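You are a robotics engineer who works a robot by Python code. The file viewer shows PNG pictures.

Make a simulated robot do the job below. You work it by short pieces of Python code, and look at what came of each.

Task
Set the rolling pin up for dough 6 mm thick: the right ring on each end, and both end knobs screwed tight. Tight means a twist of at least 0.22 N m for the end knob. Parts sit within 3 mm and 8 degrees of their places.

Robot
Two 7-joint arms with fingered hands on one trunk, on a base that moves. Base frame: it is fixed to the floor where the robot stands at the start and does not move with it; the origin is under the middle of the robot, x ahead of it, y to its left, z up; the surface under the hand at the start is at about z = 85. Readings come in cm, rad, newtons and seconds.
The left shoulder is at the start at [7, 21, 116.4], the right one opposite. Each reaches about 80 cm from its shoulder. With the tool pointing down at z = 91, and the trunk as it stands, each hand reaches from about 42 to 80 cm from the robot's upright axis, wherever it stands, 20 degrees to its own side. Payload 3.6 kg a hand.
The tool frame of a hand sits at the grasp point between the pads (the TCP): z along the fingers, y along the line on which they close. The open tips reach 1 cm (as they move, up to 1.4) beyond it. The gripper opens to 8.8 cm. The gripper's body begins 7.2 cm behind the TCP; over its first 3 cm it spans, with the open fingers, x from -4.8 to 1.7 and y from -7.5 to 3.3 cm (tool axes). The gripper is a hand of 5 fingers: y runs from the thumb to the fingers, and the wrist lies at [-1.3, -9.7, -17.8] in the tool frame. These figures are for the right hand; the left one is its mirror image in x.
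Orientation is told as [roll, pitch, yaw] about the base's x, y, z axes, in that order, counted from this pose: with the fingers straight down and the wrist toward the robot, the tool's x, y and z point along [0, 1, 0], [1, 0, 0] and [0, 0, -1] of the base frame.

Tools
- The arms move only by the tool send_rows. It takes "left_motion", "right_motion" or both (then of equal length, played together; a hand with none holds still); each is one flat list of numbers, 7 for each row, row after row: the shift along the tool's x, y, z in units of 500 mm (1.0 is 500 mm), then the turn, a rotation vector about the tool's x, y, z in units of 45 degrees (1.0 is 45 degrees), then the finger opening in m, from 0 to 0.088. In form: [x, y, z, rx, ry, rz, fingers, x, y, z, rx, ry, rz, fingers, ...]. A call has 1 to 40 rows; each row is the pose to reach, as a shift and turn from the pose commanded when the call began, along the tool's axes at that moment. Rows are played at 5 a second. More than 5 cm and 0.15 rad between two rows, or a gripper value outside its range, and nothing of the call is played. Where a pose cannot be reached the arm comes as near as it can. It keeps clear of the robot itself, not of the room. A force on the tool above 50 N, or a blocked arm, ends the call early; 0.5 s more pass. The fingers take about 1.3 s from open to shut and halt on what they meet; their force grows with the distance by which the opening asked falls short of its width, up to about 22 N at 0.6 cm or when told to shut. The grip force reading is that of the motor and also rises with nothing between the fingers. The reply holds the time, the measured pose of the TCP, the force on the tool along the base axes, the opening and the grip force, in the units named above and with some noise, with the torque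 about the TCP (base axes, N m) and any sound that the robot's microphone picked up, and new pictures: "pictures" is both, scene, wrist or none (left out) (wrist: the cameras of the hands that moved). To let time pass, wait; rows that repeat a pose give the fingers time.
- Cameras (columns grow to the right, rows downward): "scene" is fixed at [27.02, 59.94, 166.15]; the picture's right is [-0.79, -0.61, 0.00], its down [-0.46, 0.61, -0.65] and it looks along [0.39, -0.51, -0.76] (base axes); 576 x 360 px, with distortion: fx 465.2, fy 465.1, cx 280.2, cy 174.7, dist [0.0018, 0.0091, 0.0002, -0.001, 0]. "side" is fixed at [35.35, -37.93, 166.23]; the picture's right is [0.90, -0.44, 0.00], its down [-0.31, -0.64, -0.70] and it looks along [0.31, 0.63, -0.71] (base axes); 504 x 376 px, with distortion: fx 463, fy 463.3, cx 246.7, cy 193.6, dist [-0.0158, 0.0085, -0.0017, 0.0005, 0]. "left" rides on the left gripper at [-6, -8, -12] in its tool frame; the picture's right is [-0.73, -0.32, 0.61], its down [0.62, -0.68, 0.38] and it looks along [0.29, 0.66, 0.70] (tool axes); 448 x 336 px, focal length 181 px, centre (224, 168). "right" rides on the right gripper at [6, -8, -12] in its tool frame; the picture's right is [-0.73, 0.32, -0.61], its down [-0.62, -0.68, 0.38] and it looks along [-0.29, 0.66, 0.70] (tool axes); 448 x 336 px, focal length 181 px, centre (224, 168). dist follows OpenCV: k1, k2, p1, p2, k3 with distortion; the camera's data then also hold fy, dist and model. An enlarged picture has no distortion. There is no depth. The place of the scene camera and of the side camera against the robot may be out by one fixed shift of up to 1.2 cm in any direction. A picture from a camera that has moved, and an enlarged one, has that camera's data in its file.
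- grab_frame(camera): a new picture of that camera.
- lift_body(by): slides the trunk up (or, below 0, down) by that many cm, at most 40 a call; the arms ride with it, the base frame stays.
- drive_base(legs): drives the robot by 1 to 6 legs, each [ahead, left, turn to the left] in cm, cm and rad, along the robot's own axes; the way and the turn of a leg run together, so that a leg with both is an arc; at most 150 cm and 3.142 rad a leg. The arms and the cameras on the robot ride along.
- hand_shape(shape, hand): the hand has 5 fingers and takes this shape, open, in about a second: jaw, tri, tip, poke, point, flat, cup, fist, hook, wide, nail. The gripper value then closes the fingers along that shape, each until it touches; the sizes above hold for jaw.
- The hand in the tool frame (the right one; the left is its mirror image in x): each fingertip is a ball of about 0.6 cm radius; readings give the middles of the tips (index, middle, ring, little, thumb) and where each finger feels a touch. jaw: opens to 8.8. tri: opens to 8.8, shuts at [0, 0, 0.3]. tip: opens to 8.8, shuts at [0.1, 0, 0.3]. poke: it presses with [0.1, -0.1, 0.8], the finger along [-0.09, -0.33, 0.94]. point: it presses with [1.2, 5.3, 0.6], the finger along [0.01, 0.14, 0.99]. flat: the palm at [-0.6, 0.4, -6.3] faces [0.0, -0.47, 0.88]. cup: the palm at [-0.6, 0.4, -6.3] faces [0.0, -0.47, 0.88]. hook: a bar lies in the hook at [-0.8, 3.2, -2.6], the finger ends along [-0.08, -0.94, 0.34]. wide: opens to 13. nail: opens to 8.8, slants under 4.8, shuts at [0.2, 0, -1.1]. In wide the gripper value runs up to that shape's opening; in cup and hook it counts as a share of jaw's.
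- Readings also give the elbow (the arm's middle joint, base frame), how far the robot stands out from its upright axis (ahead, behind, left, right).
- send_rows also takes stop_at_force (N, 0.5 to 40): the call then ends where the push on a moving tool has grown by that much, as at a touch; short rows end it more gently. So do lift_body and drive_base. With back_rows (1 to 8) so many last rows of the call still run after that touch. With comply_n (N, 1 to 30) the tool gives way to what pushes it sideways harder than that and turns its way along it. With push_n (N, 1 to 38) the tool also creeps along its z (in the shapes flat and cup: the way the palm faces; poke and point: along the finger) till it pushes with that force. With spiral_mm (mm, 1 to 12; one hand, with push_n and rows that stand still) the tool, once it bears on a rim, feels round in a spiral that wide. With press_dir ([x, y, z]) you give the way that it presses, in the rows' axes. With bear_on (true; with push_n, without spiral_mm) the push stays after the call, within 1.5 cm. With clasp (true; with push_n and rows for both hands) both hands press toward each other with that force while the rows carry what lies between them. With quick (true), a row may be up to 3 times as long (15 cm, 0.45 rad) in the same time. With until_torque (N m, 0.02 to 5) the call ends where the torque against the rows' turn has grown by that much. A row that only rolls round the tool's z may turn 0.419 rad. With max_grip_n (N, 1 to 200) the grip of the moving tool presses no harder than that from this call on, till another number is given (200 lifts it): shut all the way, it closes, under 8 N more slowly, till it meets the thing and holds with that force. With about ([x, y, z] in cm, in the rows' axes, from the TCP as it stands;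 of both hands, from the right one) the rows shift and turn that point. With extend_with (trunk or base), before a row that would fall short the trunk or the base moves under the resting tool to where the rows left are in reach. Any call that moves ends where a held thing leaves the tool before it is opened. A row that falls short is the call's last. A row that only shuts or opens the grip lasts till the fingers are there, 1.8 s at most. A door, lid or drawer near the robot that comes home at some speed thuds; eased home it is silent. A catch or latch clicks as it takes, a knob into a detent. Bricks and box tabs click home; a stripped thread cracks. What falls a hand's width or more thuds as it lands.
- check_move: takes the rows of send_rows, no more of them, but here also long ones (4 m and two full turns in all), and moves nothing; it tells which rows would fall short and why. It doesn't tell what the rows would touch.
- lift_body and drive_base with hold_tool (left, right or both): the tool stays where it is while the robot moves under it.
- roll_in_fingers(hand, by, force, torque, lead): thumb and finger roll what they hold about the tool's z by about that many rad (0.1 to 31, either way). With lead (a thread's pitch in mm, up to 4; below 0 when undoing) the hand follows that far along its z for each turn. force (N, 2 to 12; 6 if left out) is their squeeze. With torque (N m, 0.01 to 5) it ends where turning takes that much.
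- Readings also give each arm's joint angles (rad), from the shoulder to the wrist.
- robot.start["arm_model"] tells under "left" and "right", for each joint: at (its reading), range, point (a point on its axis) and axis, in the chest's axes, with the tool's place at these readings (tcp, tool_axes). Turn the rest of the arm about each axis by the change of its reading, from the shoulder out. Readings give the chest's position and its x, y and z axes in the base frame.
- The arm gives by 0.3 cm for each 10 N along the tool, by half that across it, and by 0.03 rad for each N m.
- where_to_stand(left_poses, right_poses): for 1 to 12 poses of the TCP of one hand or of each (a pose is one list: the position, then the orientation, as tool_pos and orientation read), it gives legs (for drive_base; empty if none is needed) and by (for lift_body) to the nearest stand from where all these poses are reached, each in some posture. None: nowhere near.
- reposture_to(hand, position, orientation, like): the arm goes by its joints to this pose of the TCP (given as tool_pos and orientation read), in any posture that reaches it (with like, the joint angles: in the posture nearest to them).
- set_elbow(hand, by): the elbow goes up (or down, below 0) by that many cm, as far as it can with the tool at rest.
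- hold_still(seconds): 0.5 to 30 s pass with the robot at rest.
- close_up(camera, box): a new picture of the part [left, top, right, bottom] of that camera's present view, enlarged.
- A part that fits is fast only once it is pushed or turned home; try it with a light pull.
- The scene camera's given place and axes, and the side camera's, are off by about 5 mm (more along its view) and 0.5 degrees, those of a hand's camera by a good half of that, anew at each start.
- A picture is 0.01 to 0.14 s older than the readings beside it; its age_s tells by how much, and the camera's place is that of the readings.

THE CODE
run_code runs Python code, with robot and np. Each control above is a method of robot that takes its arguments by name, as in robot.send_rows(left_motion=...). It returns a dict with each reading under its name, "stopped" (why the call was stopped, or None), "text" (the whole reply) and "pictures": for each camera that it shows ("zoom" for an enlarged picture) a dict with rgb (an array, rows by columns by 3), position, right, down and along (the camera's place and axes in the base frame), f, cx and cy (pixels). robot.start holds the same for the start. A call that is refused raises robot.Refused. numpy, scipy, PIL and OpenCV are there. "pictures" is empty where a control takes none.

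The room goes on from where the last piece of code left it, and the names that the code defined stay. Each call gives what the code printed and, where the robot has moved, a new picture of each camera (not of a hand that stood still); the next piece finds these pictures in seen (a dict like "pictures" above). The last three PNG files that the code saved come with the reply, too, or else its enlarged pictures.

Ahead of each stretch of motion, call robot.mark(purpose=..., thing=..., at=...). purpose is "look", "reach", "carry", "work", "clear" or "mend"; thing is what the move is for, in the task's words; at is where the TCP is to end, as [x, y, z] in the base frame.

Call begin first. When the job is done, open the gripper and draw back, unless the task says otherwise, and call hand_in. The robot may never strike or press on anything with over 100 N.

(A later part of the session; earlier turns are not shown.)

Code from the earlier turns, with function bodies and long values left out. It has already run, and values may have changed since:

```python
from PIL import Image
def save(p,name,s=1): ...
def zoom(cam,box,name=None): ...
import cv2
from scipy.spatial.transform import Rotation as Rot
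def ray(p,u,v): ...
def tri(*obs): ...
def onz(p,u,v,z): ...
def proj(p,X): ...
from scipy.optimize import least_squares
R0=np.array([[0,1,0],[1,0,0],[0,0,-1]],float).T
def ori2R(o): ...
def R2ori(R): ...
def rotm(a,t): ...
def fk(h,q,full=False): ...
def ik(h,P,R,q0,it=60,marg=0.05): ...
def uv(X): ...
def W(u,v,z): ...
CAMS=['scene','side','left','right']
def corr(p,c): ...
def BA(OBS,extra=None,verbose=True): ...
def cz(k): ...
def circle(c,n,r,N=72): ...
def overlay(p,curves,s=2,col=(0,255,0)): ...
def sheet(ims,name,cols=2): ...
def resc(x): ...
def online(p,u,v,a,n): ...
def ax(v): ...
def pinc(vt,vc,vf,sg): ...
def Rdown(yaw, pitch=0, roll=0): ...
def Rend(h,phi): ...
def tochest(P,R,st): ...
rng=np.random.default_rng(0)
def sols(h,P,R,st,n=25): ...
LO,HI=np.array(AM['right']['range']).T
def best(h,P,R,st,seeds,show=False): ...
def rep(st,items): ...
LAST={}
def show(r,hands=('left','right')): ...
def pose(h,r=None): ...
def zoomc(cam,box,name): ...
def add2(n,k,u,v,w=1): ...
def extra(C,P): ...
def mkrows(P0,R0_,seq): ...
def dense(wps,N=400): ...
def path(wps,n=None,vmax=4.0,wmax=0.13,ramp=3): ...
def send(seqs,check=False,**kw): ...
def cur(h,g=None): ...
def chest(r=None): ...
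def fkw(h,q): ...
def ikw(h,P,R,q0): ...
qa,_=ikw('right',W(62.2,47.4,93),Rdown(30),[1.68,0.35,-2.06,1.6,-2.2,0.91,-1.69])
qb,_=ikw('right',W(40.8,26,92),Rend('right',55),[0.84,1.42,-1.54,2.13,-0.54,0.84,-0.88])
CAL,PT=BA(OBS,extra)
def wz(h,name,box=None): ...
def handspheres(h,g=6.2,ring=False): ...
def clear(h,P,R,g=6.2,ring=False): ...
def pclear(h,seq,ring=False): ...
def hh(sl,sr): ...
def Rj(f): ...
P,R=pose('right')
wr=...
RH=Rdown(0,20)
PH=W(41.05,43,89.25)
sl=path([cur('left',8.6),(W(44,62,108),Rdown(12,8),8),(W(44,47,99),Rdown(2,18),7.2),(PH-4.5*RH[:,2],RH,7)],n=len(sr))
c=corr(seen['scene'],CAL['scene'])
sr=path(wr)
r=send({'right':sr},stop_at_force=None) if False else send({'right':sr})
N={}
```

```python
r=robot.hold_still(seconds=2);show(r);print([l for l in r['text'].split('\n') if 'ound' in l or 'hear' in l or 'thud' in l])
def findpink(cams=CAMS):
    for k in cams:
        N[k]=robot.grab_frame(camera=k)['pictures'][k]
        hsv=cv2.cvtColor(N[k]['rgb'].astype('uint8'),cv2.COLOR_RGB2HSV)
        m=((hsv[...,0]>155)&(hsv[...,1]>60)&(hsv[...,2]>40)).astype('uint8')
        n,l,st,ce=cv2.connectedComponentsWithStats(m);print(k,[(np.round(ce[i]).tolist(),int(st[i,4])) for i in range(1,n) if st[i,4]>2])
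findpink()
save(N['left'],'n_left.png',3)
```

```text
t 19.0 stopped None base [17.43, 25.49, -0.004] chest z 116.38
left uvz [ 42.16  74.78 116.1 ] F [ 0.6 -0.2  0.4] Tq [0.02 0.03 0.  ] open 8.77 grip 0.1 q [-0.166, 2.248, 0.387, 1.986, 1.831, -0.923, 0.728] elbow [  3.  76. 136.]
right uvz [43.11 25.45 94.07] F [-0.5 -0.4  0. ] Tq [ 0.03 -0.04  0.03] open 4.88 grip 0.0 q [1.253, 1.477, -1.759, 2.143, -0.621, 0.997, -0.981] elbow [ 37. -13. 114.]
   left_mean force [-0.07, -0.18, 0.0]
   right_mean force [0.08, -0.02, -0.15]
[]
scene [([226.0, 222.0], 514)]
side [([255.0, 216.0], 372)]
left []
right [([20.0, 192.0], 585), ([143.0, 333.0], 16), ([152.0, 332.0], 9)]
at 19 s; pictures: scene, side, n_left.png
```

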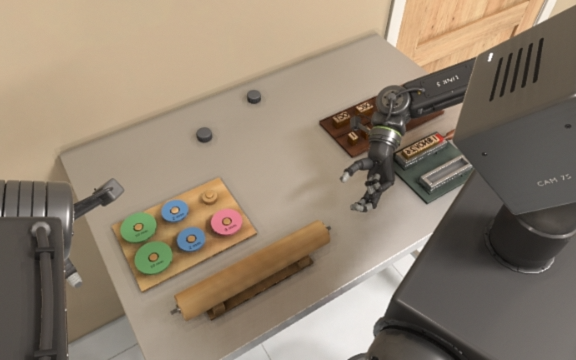

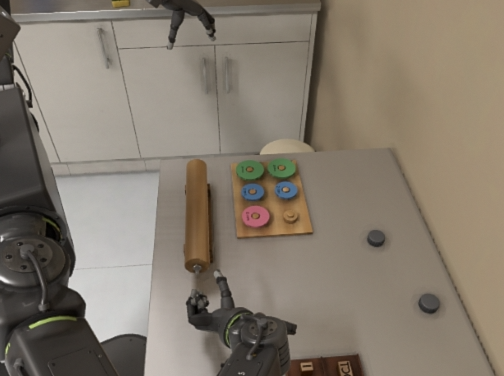

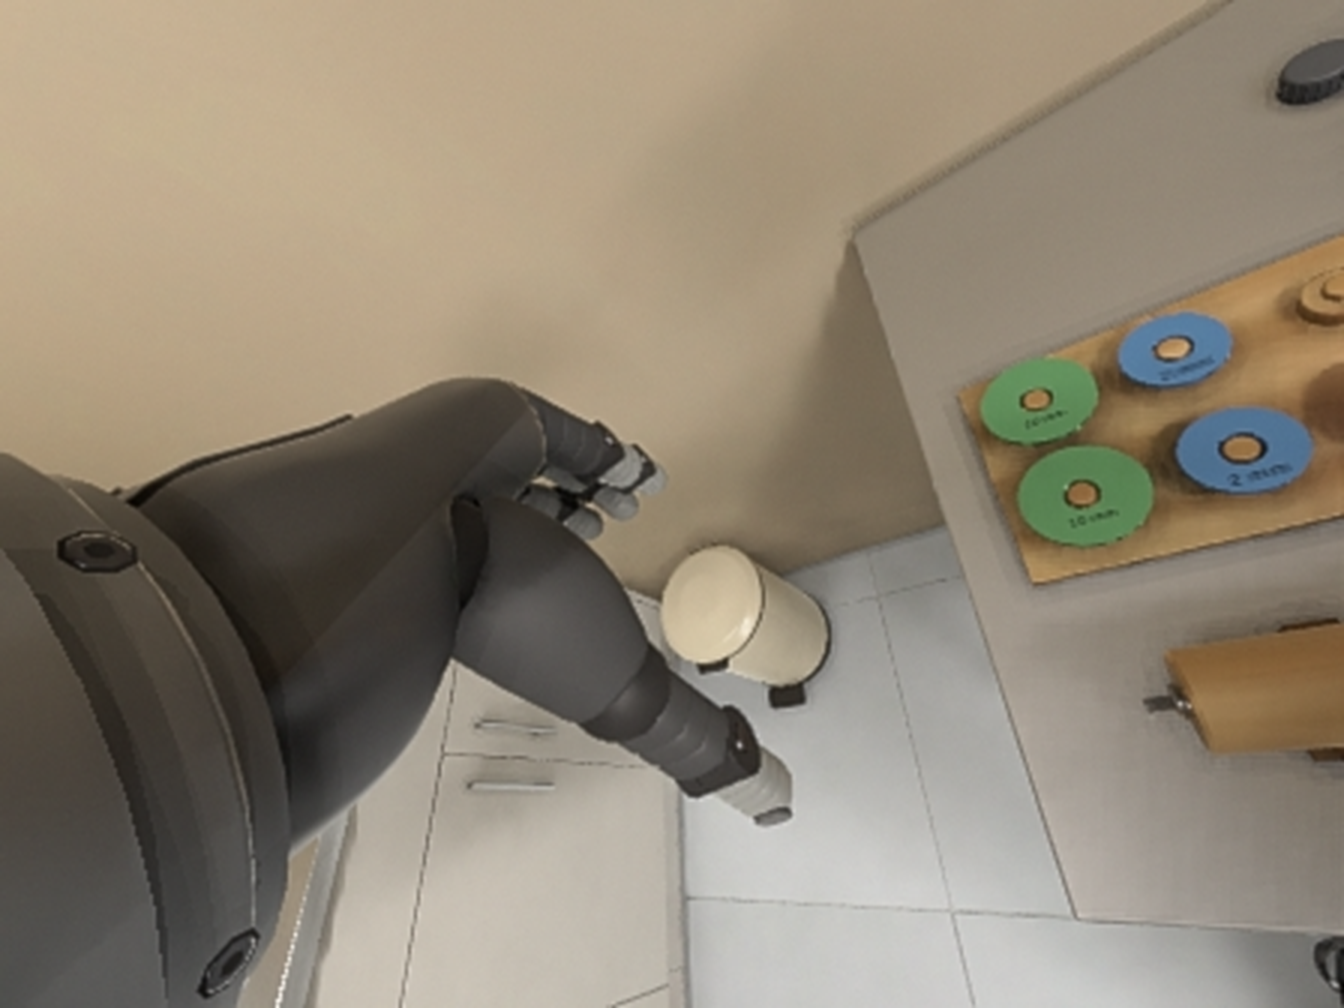

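```python
a=zoom('scene',[310,70,480,215]);b=zoom('scene',[230,235,430,360]);c=zoom('side',[60,270,260,376]);d=zoom('side',[230,300,400,376]);e=zoom('right',[300,0,448,170]);f=zoom('scene',[0,270,150,360])
ims=[Image.fromarray(x['rgb'].astype('uint8')).resize((x['rgb'].shape[1]*3//2,x['rgb'].shape[0]*3//2),Image.BICUBIC) for x in(a,b,c,d,e,f)]
sheet(ims,'o3.png')
```

```text
at 19 s; pictures: o3.png
```

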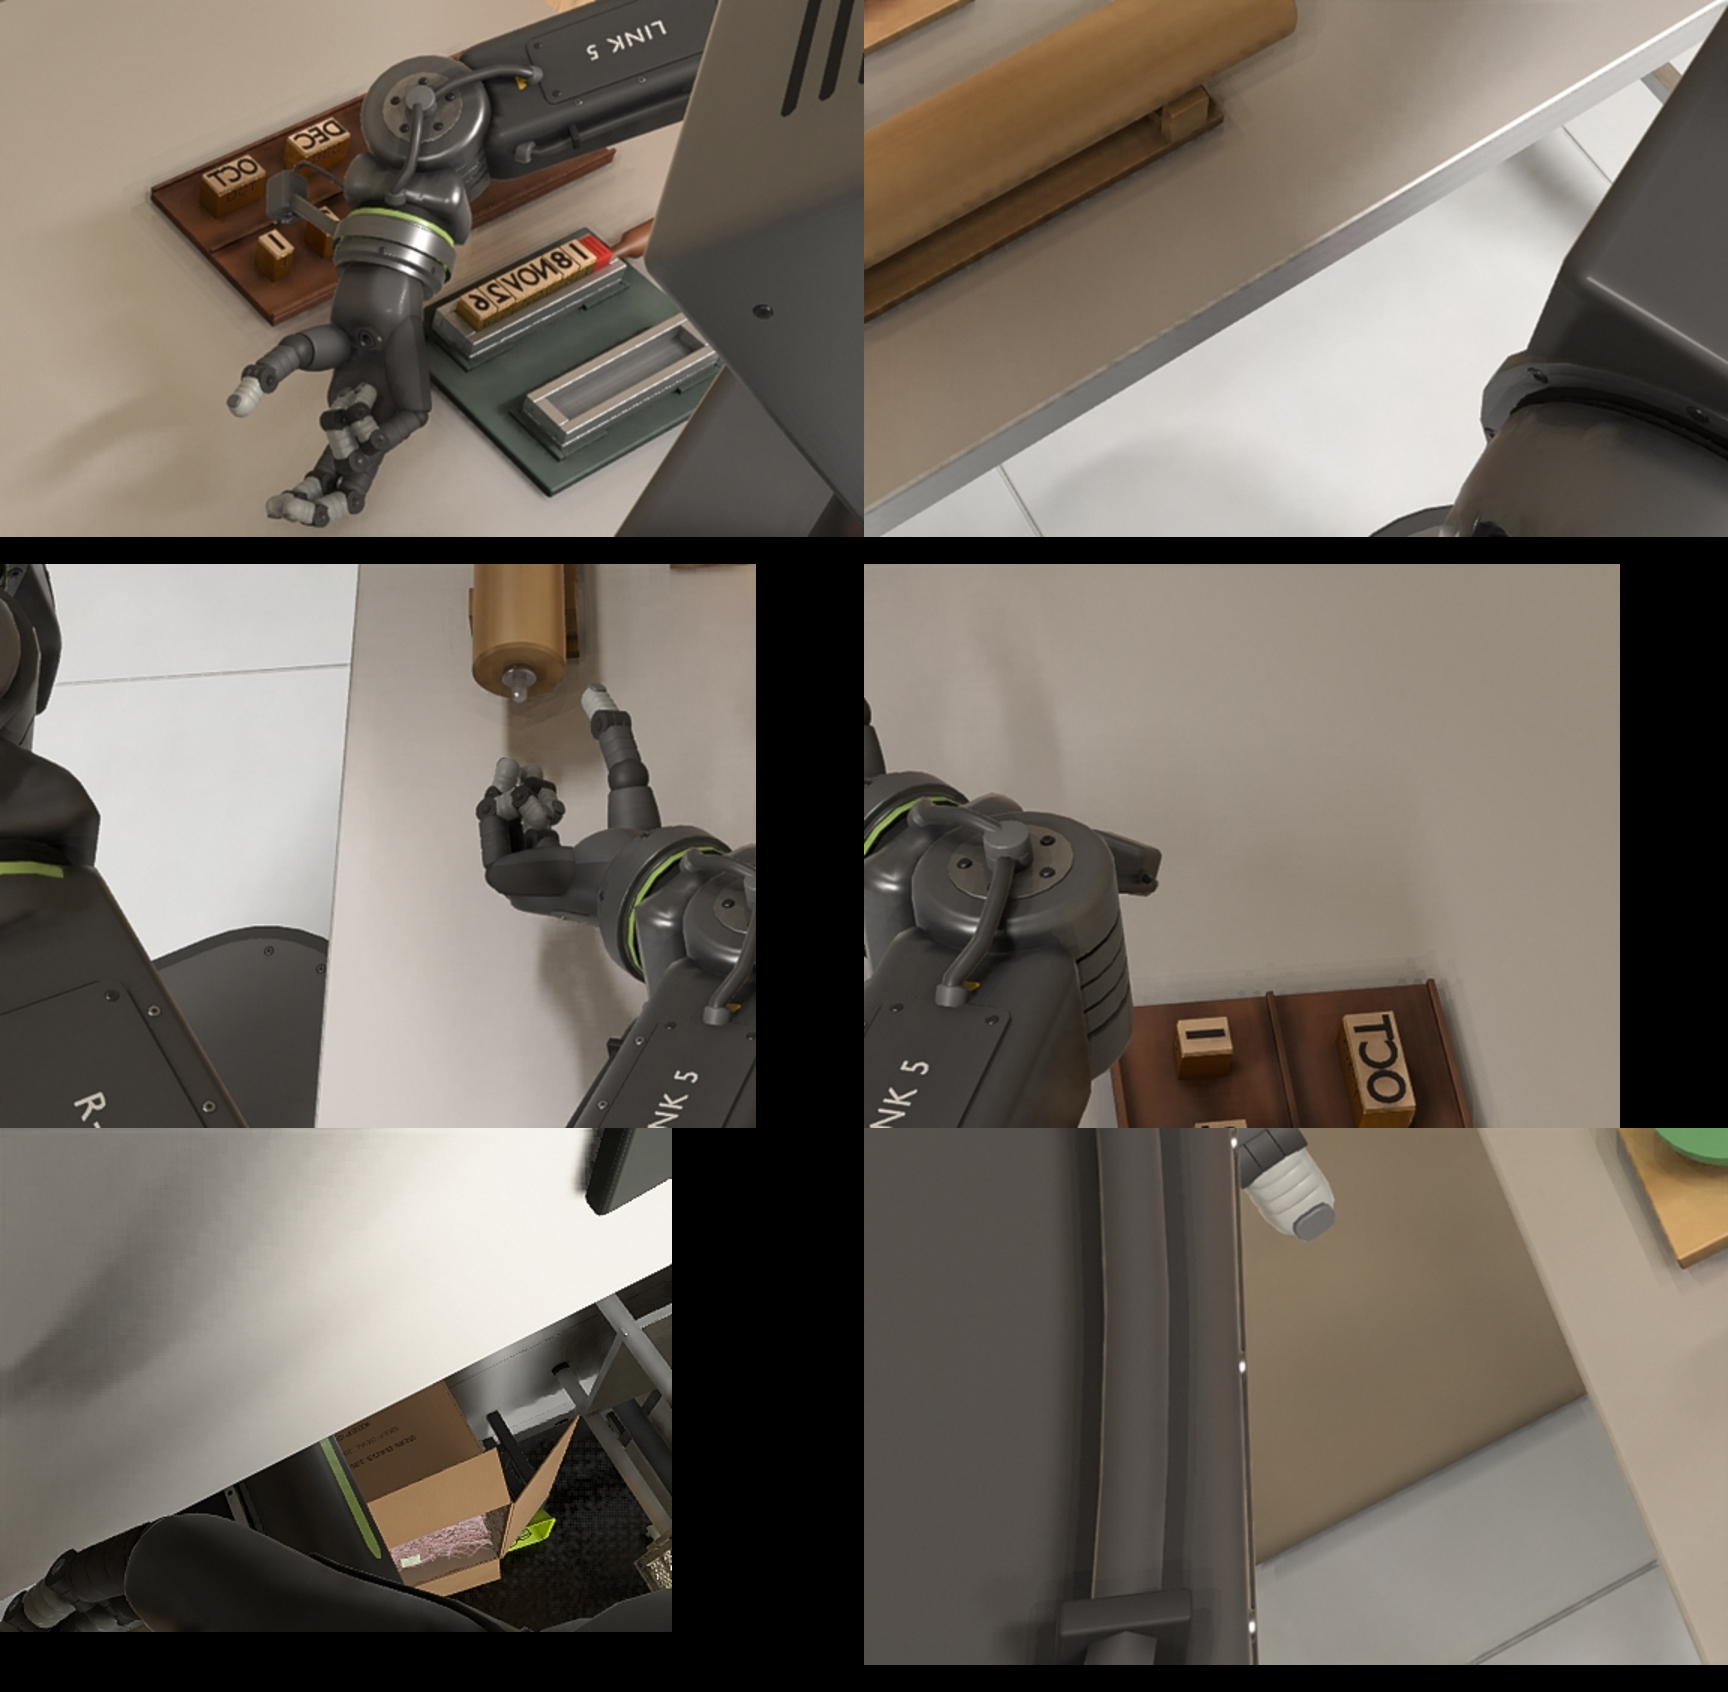

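```python
CAMT={'left':(np.array([-6,-8,-12.]),np.array([0.29,0.66,0.70])),'right':(np.array([6,-8,-12.]),np.array([-0.29,0.66,0.70]))}
def lookq(h,cpos,target,q0,wq=0.25,wp=1/8):
    def f(q):
        P,R=fkw(h,q);c=P+R@CAMT[h][0];a=R@CAMT[h][1];d=target-c;d/=np.linalg.norm(d)
        return np.r_[(c-cpos)*wp,(a-d)*5,(q-q0)*wq]
    s=least_squares(f,np.clip(q0,LO+.16,HI-.16),bounds=(LO+.15,HI-.15));P,R=fkw(h,s.x)
    print(np.round(s.x,2),'tcp',uv(P),'cam',uv(P+R@CAMT[h][0]),'along',uv(R@CAMT[h][1]),'z',uv(R[:,2]));return s.x
def jpath(h,q1,g,n=5):
    q0=np.array(LAST['r'][h+'_joint angles']);P0,R0_=pose(h);d=P0-fkw(h,q0)[0]
    return [(P0,R0_,g)]+[(fkw(h,q0+(q1-q0)*f)[0]+d,fkw(h,q0+(q1-q0)*f)[1],g) for f in np.linspace(0,1,n+1)[1:]]
ql=np.array(LAST['r']['left_joint angles'])
q1=lookq('left',W(20,78,105),W(25,45,0),ql)
sl=path(jpath('left',q1,8.6));print(len(sl));pclear('left',sl)
print(send({'left':sl},check=True)['text'])
```

```text
[-0.2   1.78 -0.34  1.87  2.25 -1.22 -0.4 ] tcp [18.616 74.791 89.706] cam [ 20.46   77.862 104.911] along [ 0.039 -0.298 -0.959] z [-0.653 -0.43  -0.623]
13
left table [29.7 28.4 25.8 23.  20.2 17.4 14.6 11.7  9.2  7.9  7.3  7.2  7.3]
left board [28.6 27.3 25.4 23.7 22.3 21.5 21.3 21.1 21.5 22.4 23.6 24.5 24.9]
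left pin [25.2 24.6 23.4 21.5 19.8 18.4 17.4 16.6 16.1 15.9 16.  16.3 16.4]
left stamps [63.2 63.5 63.9 64.2 64.5 64.8 65.  63.9 62.6 61.3 60.  59.1 58.8]
every row is in reach
left fingertips at the last pose, as now bent (base frame): [[47.1, 59.5, 87.1], [47.5, 60.5, 86.2], [48.2, 61.7, 85.6], [49.6, 63.1, 86.0], [41.6, 66.0, 92.3]]
at 19 s; pictures: scene, side
```

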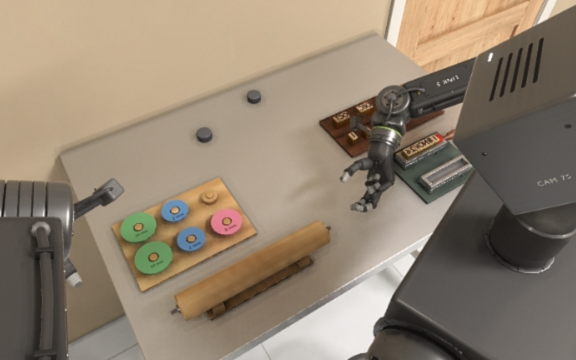

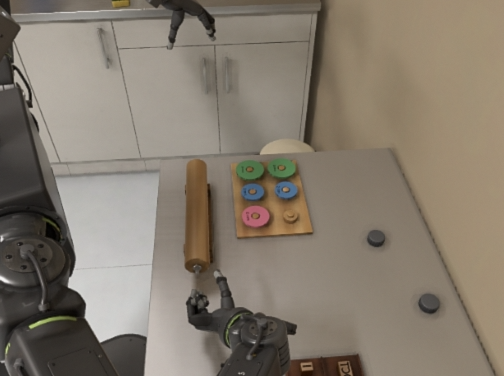

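```python
robot.mark(purpose='mend',thing='dropped 6 mm ring',at=list(map(float,np.round(sl[-1][0],1))))
r=send({'left':sl});findpink();save(N['left'],'n_left.png',3)
```

```text
t 22.8 stopped None base [17.43, 25.49, -0.004] chest z 116.47
left uvz [18.79 74.83 89.59] F [-0.2  0.8  0.2] Tq [ 0.   -0.03  0.02] open 7.91 grip 0.1 q [-0.101, 1.73, -0.403, 1.869, 2.203, -1.248, -0.37] elbow [ -2.  82. 120.]
   left joints allow a turn about the tool's z of [0.175, -2.269]
scene [([226.0, 222.0], 511)]
side [([255.0, 216.0], 381)]
left [([290.0, 135.0], 123)]
right [([20.0, 192.0], 583), ([143.0, 333.0], 16), ([152.0, 332.0], 8)]
at 25 s; pictures: scene, left, side, n_left.png
```

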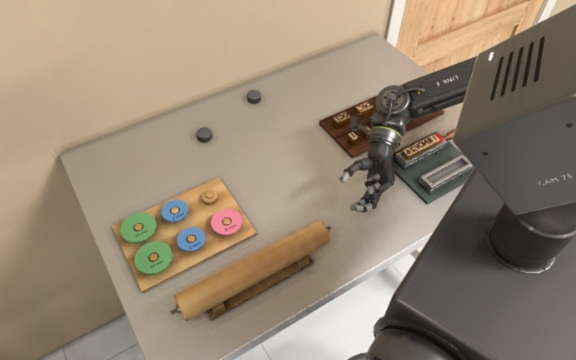

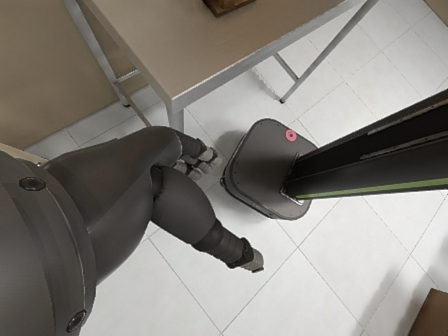

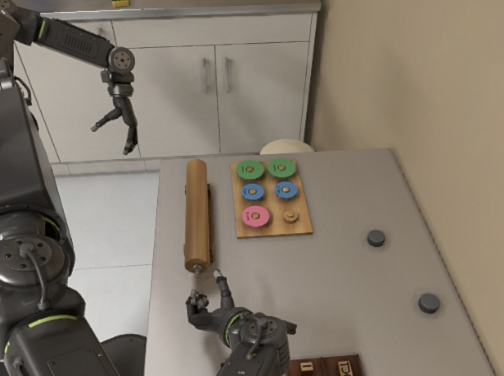

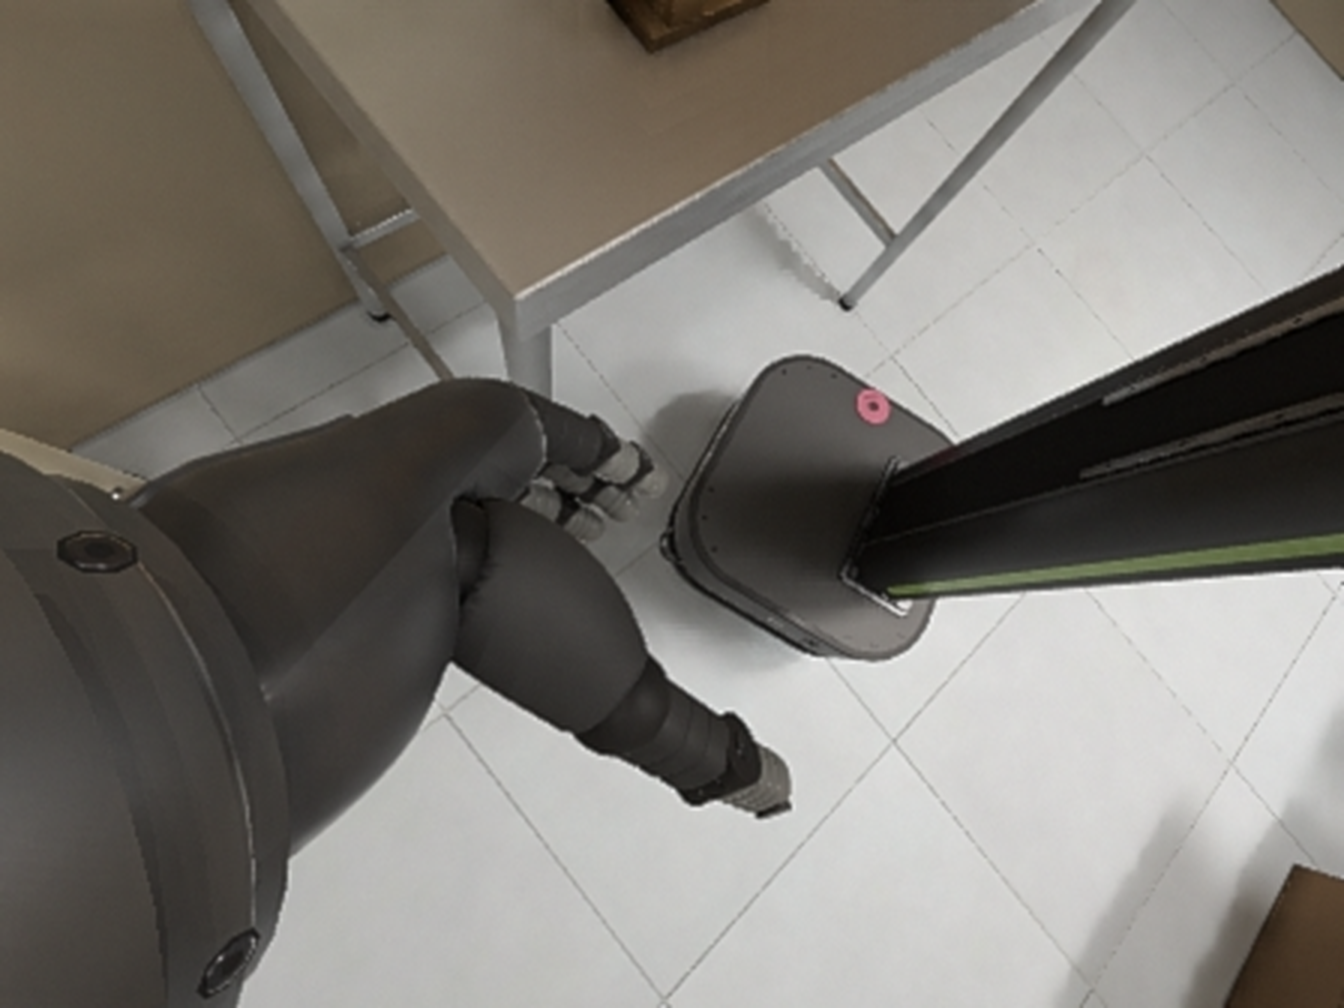

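```python
p=zoomc('left',[264,115,316,154],'l_drop');p2=zoomc('left',[205,105,335,230],'l_base')
def pinkmask(p,hmin=150,smin=50):
    hsv=cv2.cvtColor(p['rgb'].astype('uint8'),cv2.COLOR_RGB2HSV);return (((hsv[...,0]>hmin)|(hsv[...,0]<2))&(hsv[...,1]>smin)&(hsv[...,2]>60)).astype('uint8')
def outline(m):
    c=max(cv2.findContours(m,cv2.RETR_EXTERNAL,cv2.CHAIN_APPROX_NONE)[0],key=cv2.contourArea);return c[:,0].astype(float)
def fitflat(c,pts,x0,r=3.1,t=.5,fixz=None):
    def f(x):
        z=x[2] if fixz is None else fixz
        d=[np.linalg.norm(np.array([onz(c,u,v,z-k)[:2] for u,v in pts])-x[:2],axis=1)-r for k in(0,t/2,t)]
        return np.min(d,0)
    s=least_squares(f,x0,loss='soft_l1',f_scale=.03);return s.x,np.std(s.fun)
c=cz('l_drop');pts=outline(pinkmask(p))[::4]
x,sd=fitflat(c,pts,onz(c,*pts.mean(0),20));print(x,sd,'rel. to base',x[:2]-[17.43,25.49],'uv',uv(x))
save(p,'a.png',2);save(p2,'b.png',2)
```

```text
[18.855  5.535 23.116] 0.0710119898579621 rel. to base [  1.425 -19.955] uv [15.577 11.978 23.116]
at 28 s; pictures: a.png, b.png
```

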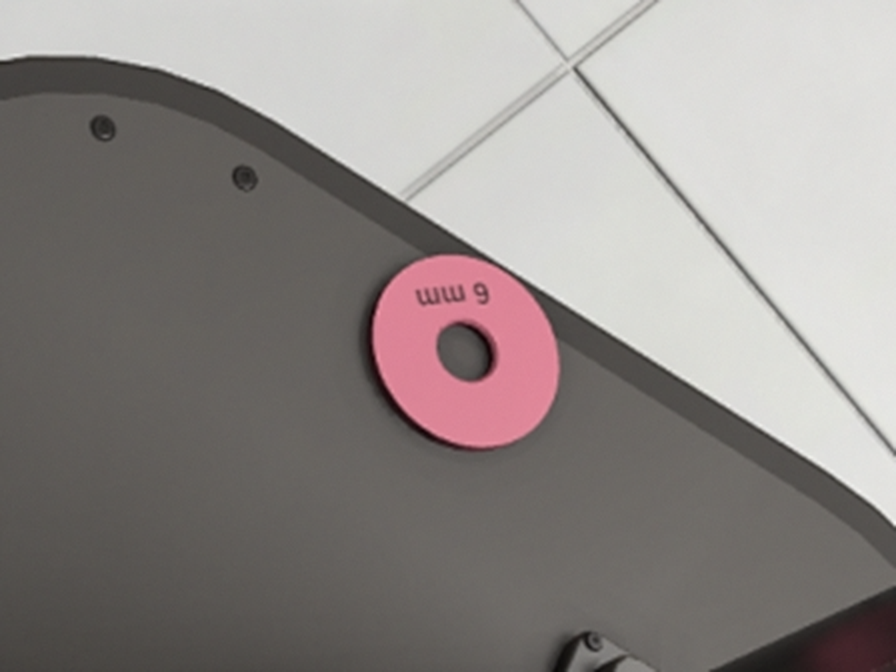

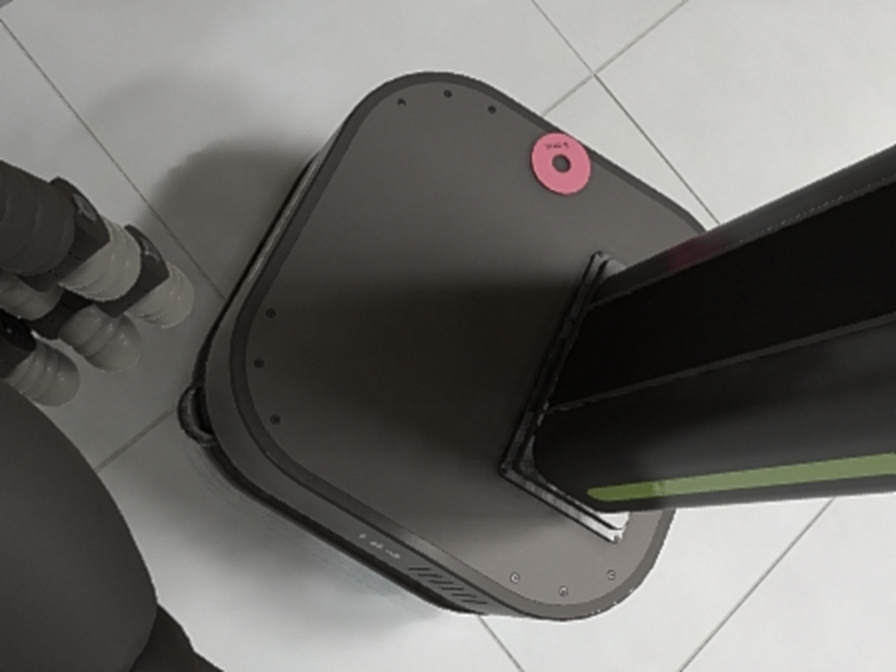

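```python
B0=np.array([17.43,25.49,0]);c=cz('l_base')
for n,(u,v) in dict(front=(290,225),frontR=(360,100),right=(640,172),rightedge=(620,185),left=(380,505),colFR=(600,255),colFL=(503,468),colBL=(617,540),back=(672,520)).items():
    print(n,onz(c,u/2,v/2,22.6)-B0)
c=corr(N['left'],CAL['left']);print('box',[onz(c,432,289,z)-B0 for z in(0,30,50)],'legR',onz(c,282,101,0)-B0)
def Rb(yaw,pitch=0,roll=0): return Rot.from_euler('xyz',np.radians([roll,pitch,yaw])).as_matrix()@R0
for yaw in(0,45,90,135):
    tgt=B0+[1.4,-20,23.3]
    for zc in(96,86,76):
        c_,A=chest();o=[]
        p=tgt-np.array([c_[0],c_[1],zc])
        for i in range(14):
            q,e=ik('right',p,Rb(yaw),rng.uniform(LO,HI))
            if e<3e-3:o.append((round(np.minimum(q-LO,HI-q).min(),2),np.round(q,2),np.round(fk('right',q,True)[2][3]+[0,0,zc])))
        print(yaw,zc,max(o,key=lambda a:a[0]) if o else None)
    seq=[(B0+[25,-35,100],Rb(yaw),7),(B0+[10,-40,70],Rb(yaw),7),(tgt,Rb(yaw),7)]
    print(send({'right':seq},check=True)['text'])
```

```text
front [22.056  1.071 22.6  ]
frontR [ 22.035 -14.08   22.6  ]
right [ -6.537 -24.196  22.6  ]
rightedge [ -5.168 -21.611  22.6  ]
left [ 3.021 19.62  22.6  ]
colFR [ -6.189 -13.523  22.6  ]
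colFL [-5.878 10.759 22.6  ]
colBL [-18.579  11.074  22.6  ]
back [-22.904   6.569  22.6  ]
box [array([-138.266,    6.466,    0.   ]), array([-90.056,  15.977,  30.   ]), array([-57.915,  22.318,  50.   ])] legR [ 10.048 -56.803   0.   ]
0 96 (np.float64(0.58), array([-0.57,  0.28, -0.74,  0.84,  1.13,  0.66, -0.5 ]), array([ -8., -28.,  70.]))
0 86 (np.float64(0.5), array([-0.65,  0.68, -1.09,  1.52, -1.34, -0.91,  2.17]), array([ -8., -38.,  65.]))
0 76 (np.float64(0.3), array([ 2.31,  2.26,  2.1 ,  1.96,  1.89,  1.05, -1.18]), array([ -8., -43.,  60.]))
right hand would fall short: row 1, 2, 3 (row 1: joint 4 at its end (1 is at the shoulder); short by 6.9 cm and 0.942 rad; no clear posture reaches the last pose from here; it does with the base 0.0 cm ahead and 10.0 to the left and the trunk moved by -30.0; with extend_with the robot looks for a place from which the rows are in reach)
right fingertips at the last pose, as now bent (base frame): [[21.9, 6.1, 22.9], [21.9, 4.7, 22.9], [18.2, 3.4, 27.9], [18.1, 2.5, 28.4], [15.6, 5.4, 23.0]]
45 96 (np.float64(0.64), array([-0.51,  0.44, -0.78,  0.89,  0.28,  0.43, -0.24]), array([ -6., -32.,  70.]))
45 86 (np.float64(0.8), array([-0.33,  0.89, -1.46,  1.55,  1.65,  0.61, -1.2 ]), array([  0., -43.,  65.]))
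45 76 (np.float64(0.5), array([-0.65,  1.11, -1.17,  1.99,  1.82,  0.6 , -1.54]), array([ -2., -47.,  63.]))
right hand would fall short: row 1, 3 (row 1: joint 4 at its end (1 is at the shoulder); short by 7.5 cm and 1.169 rad; no clear posture reaches the last pose from here; it does with the base 0.0 cm ahead and 20.0 to the left and the trunk moved by -30.0; with extend_with the robot looks for a place from which the rows are in reach)
right fingertips at the last pose, as now bent (base frame): [[20.5, 8.1, 22.9], [21.5, 7.1, 22.9], [19.9, 3.5, 27.9], [20.4, 2.8, 28.4], [16.5, 3.2, 23.0]]
90 96 (np.float64(0.79), array([-0.36,  0.54, -0.92,  0.96, -0.93,  0.41,  0.45]), array([ -1., -35.,  70.]))
90 86 (np.float64(0.92), array([-0.19,  0.96, -1.44,  1.6 ,  0.88,  0.02, -0.99]), array([  3., -44.,  66.]))
90 76 (np.float64(0.47), array([ 0.23,  1.2 , -1.99,  2.04,  2.28,  0.28, -2.27]), array([  9., -49.,  62.]))
right hand would fall short: row 3 (row 3: the arm is stretched; short by 19.1 cm and 0.0 rad; no clear posture reaches the last pose from here; it does with the base 14.1 cm ahead and 14.1 to the left and the trunk moved by -30.0; with extend_with the robot looks for a place from which the rows are in reach)
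right fingertips at the last pose, as now bent (base frame): [[18.1, 8.5, 22.9], [19.5, 8.5, 22.9], [20.9, 4.8, 27.9], [21.8, 4.7, 28.4], [18.8, 2.2, 23.0]]
135 96 (np.float64(0.8), array([-0.11,  0.56, -1.26,  1.01, -1.67,  0.61,  0.77]), array([  5., -35.,  69.]))
135 86 (np.float64(0.85), array([-0.01,  0.9 , -1.5 ,  1.63, -1.99,  0.56,  1.37]), array([  7., -43.,  65.]))
135 76 (np.float64(0.43), array([ 0.52,  1.08, -2.12,  2.08, -2.35,  0.48,  1.98]), array([ 14., -47.,  61.]))
right hand would fall short: row 3 (row 3: the arm is stretched; short by 18.3 cm and 0.0 rad; no clear posture reaches the last pose from here; it does with the base 14.1 cm ahead and 14.1 to the left and the trunk moved by -30.0; with extend_with the robot looks for a place from which the rows are in reach)
right fingertips at the last pose, as now bent (base frame): [[16.1, 7.1, 22.9], [17.1, 8.1, 22.9], [20.7, 6.5, 27.9], [21.4, 7.1, 28.4], [21.1, 3.2, 23.0]]
at 34 s; pictures: scene, side
```

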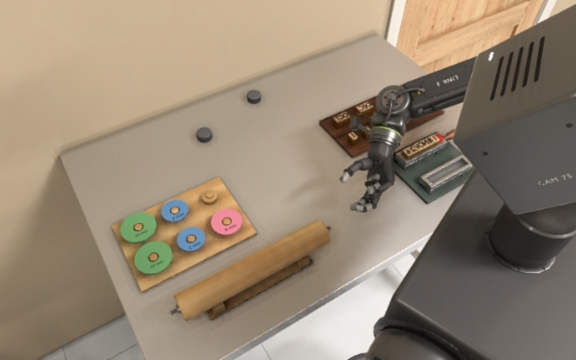

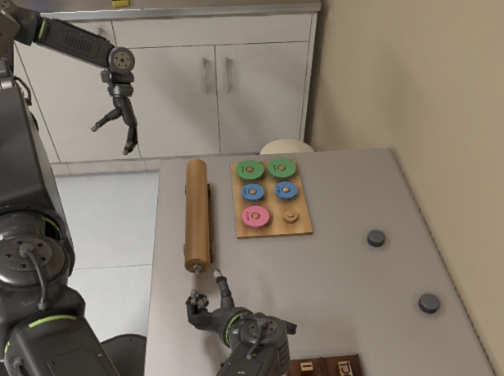

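```python
import re
def probe(P,R,g=7,h='right'):
    t=send({h:[(P,R,g)]},check=True)['text'].split('\n')[0]
    return t[t.find(';',t.find('short by'))+2:t.find('; with extend')]
for yaw in(0,90):
    for z in(24,25,26,28,32):
        print(yaw,z,probe(B0+[1.4,-20,z],Rb(yaw)))
```

```text
0 24 no clear posture reaches the last pose from here; it does with the base 0.0 cm ahead and 10.0 to the left and the trunk moved by -30.0
0 25 no clear posture reaches the last pose from here; it does with the base 0.0 cm ahead and 10.0 to the left and the trunk moved by -30.0
0 26 no clear posture reaches the last pose from here; it does with the base 0.0 cm ahead and 10.0 to the left and the trunk moved by -30.0
0 28 the last pose is in reach with the trunk moved by -20.0 cm
0 32 the last pose is in reach with the trunk moved by -15.0 cm
90 24 no clear posture reaches the last pose from here; it does with the base 14.1 cm ahead and 14.1 to the left and the trunk moved by -30.0
90 25 no clear posture reaches the last pose from here; it does with the base 14.1 cm ahead and 14.1 to the left and the trunk moved by -30.0
90 26 no clear posture reaches the last pose from here; it does with the base 14.1 cm ahead and 14.1 to the left and the trunk moved by -30.0
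90 28 the last pose is in reach with the trunk moved by -20.0 cm
90 32 the last pose is in reach with the trunk moved by -15.0 cm
at 39 s; pictures: scene, side
```

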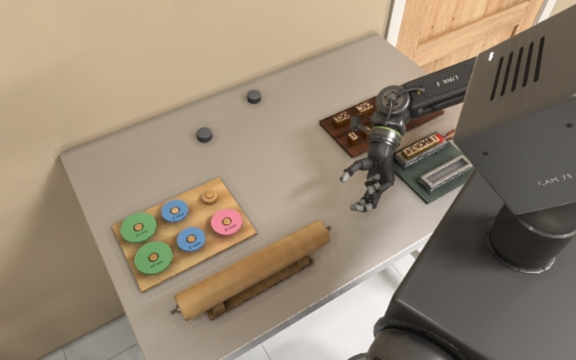

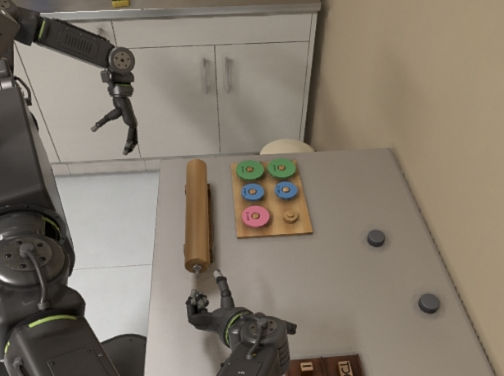

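```python
def bis(f,lo,hi,n=5):
    for i in range(n):
        m=(lo+hi)/2
        if f(m): hi=m
        else: lo=m
    return lo,hi
ok=lambda P,R,g=7:'no clear' not in probe(P,R,g)
print('z limit',bis(lambda z:ok(B0+[1.4,-18.5,z],Rb(90)),25,29))
print('y limit at z=20',bis(lambda y:ok(B0+[1.4,-y,20],Rb(0)),22,38))
c=cz('l_base')
sc={'FR':[(401,102),(447,93),(492,109)],'FL':[(271,313),(259,363),(275,420)],'BL':[(515,578),(563,591),(611,575)]}
for z in(23,24,25,26):
    print(z,{k:np.round(np.mean([onz(c,u/2-.25,v/2-.25,z)-B0 for u,v in s],0)[:2],2).tolist() for k,s in sc.items()})
c=cz('l_drop')
for z in(24.5,25,25.5,26): print(z,onz(c,466/2-.25,350/2-.25,z)-B0,[np.round(np.linalg.norm(onz(c,u/2-.25,v/2-.25,z)-onz(c,466/2-.25,350/2-.25,z)),2) for u,v in[(450,254),(559,365),(480,447),(373,335)]])
```

```text
z limit (26.0, 26.125)
y limit at z=20 (28.0, 28.5)
23 {'FR': [14.58, -18.89], 'FL': [17.78, 13.89], 'BL': [-15.0, 17.18]}
24 {'FR': [14.76, -18.17], 'FL': [17.93, 14.2], 'BL': [-14.45, 17.45]}
25 {'FR': [14.95, -17.45], 'FL': [18.08, 14.52], 'BL': [-13.9, 17.73]}
26 {'FR': [15.14, -16.73], 'FL': [18.22, 14.83], 'BL': [-13.35, 18.0]}
24.5 [  1.986 -18.76   24.5  ] [np.float64(3.14), np.float64(3.14), np.float64(3.13), np.float64(3.1)]
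25 [  2.16  -18.396  25.   ] [np.float64(3.12), np.float64(3.12), np.float64(3.11), np.float64(3.08)]
25.5 [  2.334 -18.031  25.5  ] [np.float64(3.1), np.float64(3.1), np.float64(3.09), np.float64(3.06)]
26 [  2.508 -17.667  26.   ] [np.float64(3.08), np.float64(3.08), np.float64(3.07), np.float64(3.04)]
at 45 s; pictures: scene, side
```

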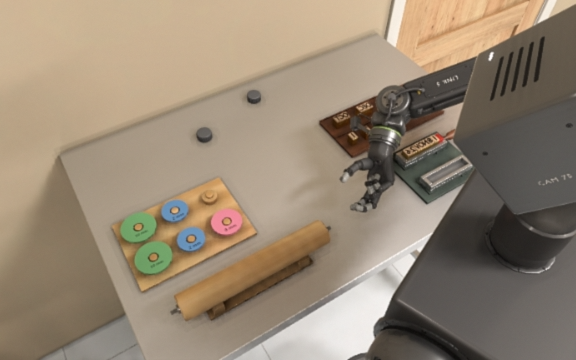

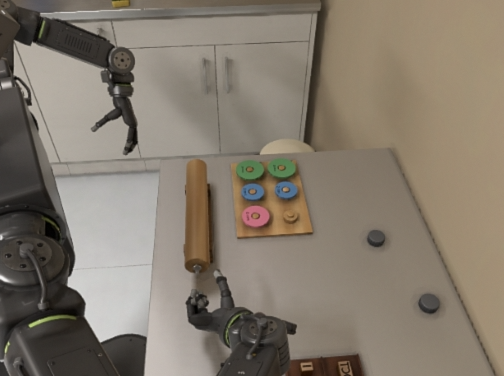

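```python
p=zoomc('left',[370,230,448,336],'l_box');save(p,'a.png',2)
cr=corr(N['right'],CAL['right'])
for u,v in[(335,105),(372,87),(346,128),(392,108),(390,150)]:
    o,d=ray(cr,u,v);print((u,v),o,d,[np.round(o+d*(z-o[2])/d[2]) for z in(0,30,50)])
RING=np.array([2.1,-18.5,25.1])
c_,A=chest()
qr=np.array(LAST['r']['right_joint angles'])
for yaw in(70,90,110):
  for seed in([-0.2,0.8,-1.3,1.4,-1.5,0.4,0.9],[0.2,0.7,-1.9,1.4,-1.5,0.4,0.9]):
    p=np.array([2.1-.4,-20.5,33-88.])
    q,e=ik('right',p,Rb(yaw),seed);print(yaw,np.round(q,2),round(e,4),fk('right',q,True)[2][3])
```

```text
(335, 105) [56.558 -5.397 95.969] [-0.855  0.314 -0.413] [array([-142.,   67.,   -0.]), array([-80.,  45.,  30.]), array([-39.,  30.,  50.])]
(372, 87) [56.558 -5.397 95.969] [-0.895  0.184 -0.407] [array([-154.,   38.,    0.]), array([-88.,  24.,  30.]), array([-45.,  15.,  50.])]
(346, 128) [56.558 -5.397 95.969] [-0.894  0.328 -0.306] [array([-224.,   97.,    0.]), array([-136.,   65.,   30.]), array([-78.,  44.,  50.])]
(392, 108) [56.558 -5.397 95.969] [-0.937  0.172 -0.303] [array([-240.,   49.,    0.]), array([-147.,   32.,   30.]), array([-85.,  21.,  50.])]
(390, 150) [56.558 -5.397 95.969] [-0.957  0.244 -0.156] [array([-531.,  144.,    0.]), array([-347.,   98.,   30.]), array([-225.,   66.,   50.])]
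70 [-0.46  1.14 -1.24  1.93 -1.25 -0.27  1.31] 0.0003 [  0.757 -47.859 -14.024]
70 [-0.25  1.16 -1.49  1.93 -1.27 -0.35  1.4 ] 0.0003 [  3.2   -48.065 -14.444]
90 [-0.71  1.07 -0.81  1.94 -2.17  0.23  1.9 ] 0.0001 [ -2.561 -46.977 -13.88 ]
90 [ 0.23  1.15 -1.97  1.94 -1.   -0.25  1.04] 0.0005 [  8.994 -48.013 -14.778]
110 [-0.25  1.15 -1.28  1.96 -2.18  0.35  1.84] 0.0 [  3.714 -47.901 -14.858]
110 [-0.01  1.16 -1.57  1.96 -2.32  0.27  2.05] 0.0 [  6.507 -48.065 -14.86 ]
at 47 s; pictures: a.png
```

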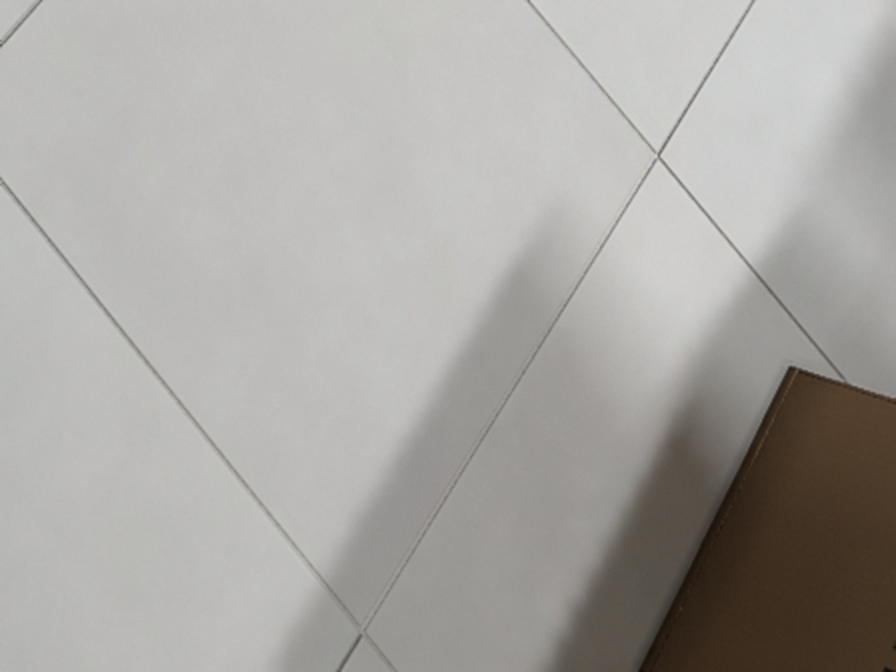

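```python
robot.mark(purpose='mend',thing='dropped 6 mm ring',at=[-4.5,7.0,26.0])
r=robot.drive_base(legs=[[-24,0,0]]);show(r)
p=zoomc('left',[264,115,316,154],'l_drop2');save(p,'a.png',2)
B0=np.array([*r['robot x, y, heading'][:2],0]);c=cz('l_drop2');pts=outline(pinkmask(p))[::4]
print(fitflat(c,pts,onz(c,*pts.mean(0),25),fixz=25.1)[0]-B0)
```

```text
t 49.6 stopped None base [-6.79, 25.52, -0.003] chest z 116.71
left uvz [-3.86 66.13 89.75] F [ 0.1  0.1 -0.2] Tq [ 0.01  0.01 -0.03] open 7.91 grip 0.1 q [-0.101, 1.731, -0.407, 1.871, 2.204, -1.246, -0.37] elbow [-24.  73. 120.]
right uvz [20.38 16.84 93.97] F [-0.2 -0.5  0.8] Tq [0.01 0.01 0.  ] open 4.86 grip 0.0 q [1.25, 1.475, -1.761, 2.14, -0.621, 0.995, -0.984] elbow [ 14. -22. 114.]
[  2.263 -18.482  25.   ]
at 51 s; pictures: scene, right, left, side, a.png
```

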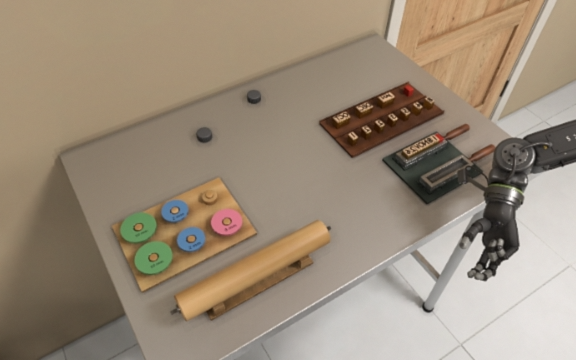

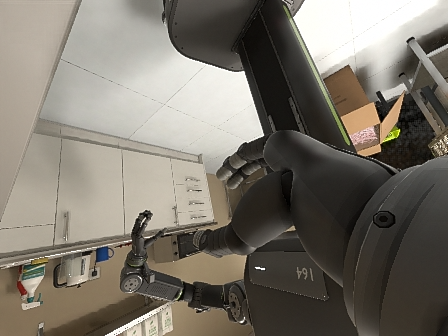

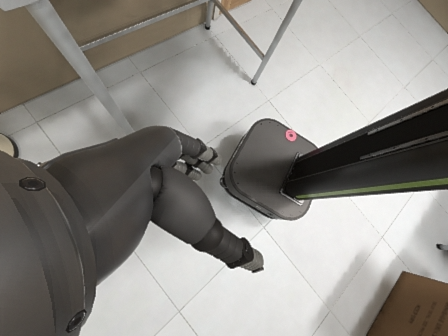

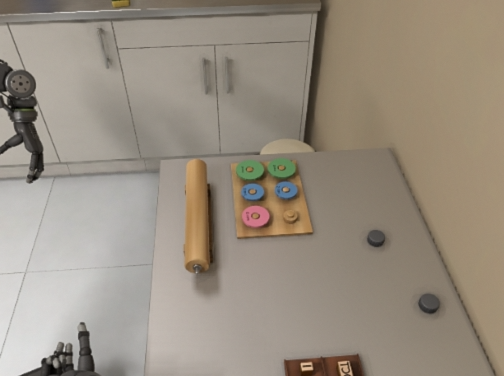

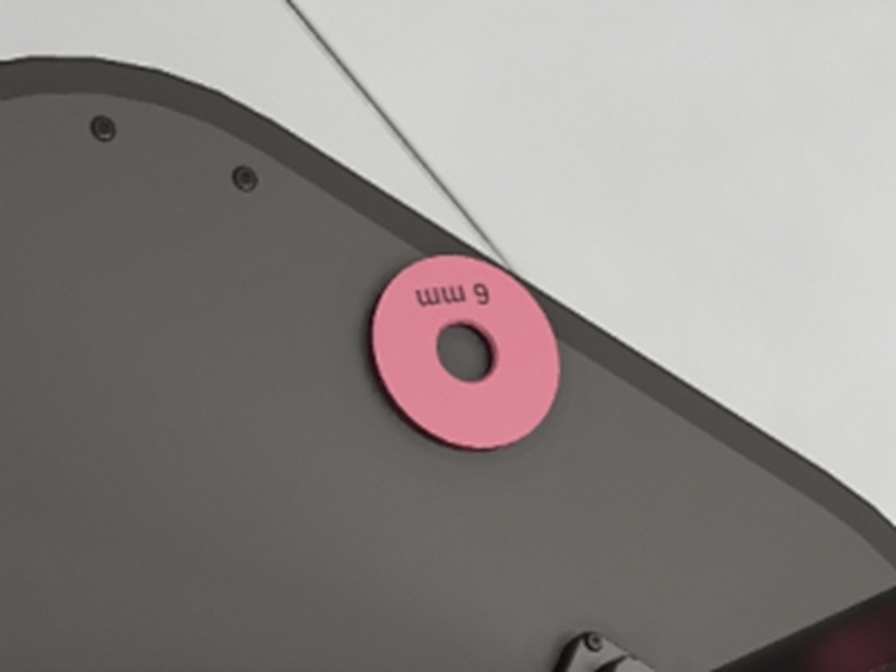

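```python
r=robot.hand_shape(shape='nail',hand='right');show(r,['right']);print(r['right_fingertips'])
RP=Rb(95)
qt,e=ikw('right',B0+[2.2,-20.5,56.5],RP,[-0.1,0.8,-1.4,1.5,-1.8,0.4,1.3]);print(qt,e)
wp=jpath('right',qt,3.4)
for P,R,g in wp: print(P-B0,R[:,2],R[:,1])
sr=path(wp);print(len(sr));pclear('right',sr);print(send({'right':sr},check=True)['text'])
```

```text
t 53.5 stopped None base [-6.8, 25.53, -0.003] chest z 116.57
right uvz [20.56 16.84 94.12] F [ 0.5 -0.  -1.2] Tq [-0.02 -0.01  0.03] open 7.87 grip 0.0 q [1.25, 1.473, -1.761, 2.14, -0.621, 0.995, -0.984] elbow [ 14. -22. 114.]
[[-0.03, 4.87, 0.23], [-0.8, -0.32, -3.59], [-2.08, -0.68, -4.72], [-2.92, -0.63, -5.21], [0.04, -4.98, 0.15]]
[-0.318  1.021 -1.23   1.726 -1.9    0.149  1.675] 0.00034207272370614385
[ 32.05 -17.25  94.12] [0.175 0.984 0.025] [-0.627  0.131 -0.768]
[ 31.583 -18.817  82.768] [ 0.386  0.853 -0.352] [-0.841  0.168 -0.514]
[ 28.157 -20.476  72.811] [ 0.461  0.599 -0.655] [-0.884  0.376 -0.278]
[ 21.945 -21.496  64.823] [ 0.407  0.321 -0.855] [-0.752  0.649 -0.114]
[ 13.241 -21.54   59.231] [ 0.243  0.103 -0.965] [-0.468  0.883 -0.024]
[  2.576 -20.595  56.5  ] [-0.  0. -1.] [-0.087  0.996  0.   ]
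23
right table [ 8.6  7.2  5.2  3.1  1.1 -0.7 -1.   0.4  2.   3.2  4.   5.3  7.   8.7 10.6 12.7 14.9 17.2 19.6 22.1 24.5 26.1 26.8]
right board [37.8 37.5 37.3 37.2 37.4 37.6 38.4 39.6 41.1 42.8 44.8 46.3 47.7 49.1 50.5 52.2 54.1 56.1 58.2 60.4 62.5 63.9 64.5]
right pin [22.7 22.4 22.2 22.3 22.6 23.3 24.6 26.3 28.3 30.  31.1 32.5 33.8 35.1 36.6 38.4 40.3 42.4 44.5 46.7 48.8 50.2 50.8]
right stamps [ 4.9  3.6  1.6 -0.3 -1.2 -0.5  0.5  2.   3.   4.1  5.4  6.8  8.5 10.4 12.5 14.8 17.2 19.5 22.  24.5 26.9 28.5 29.1]
every row is in reach
right fingertips at the last pose, as now bent (base frame): [[-4.6, 9.9, 56.1], [-3.4, 4.8, 60.2], [-2.0, 4.6, 61.0], [-1.1, 4.6, 61.5], [-3.7, 0.0, 56.2]]
at 54 s; pictures: scene, right, side
```

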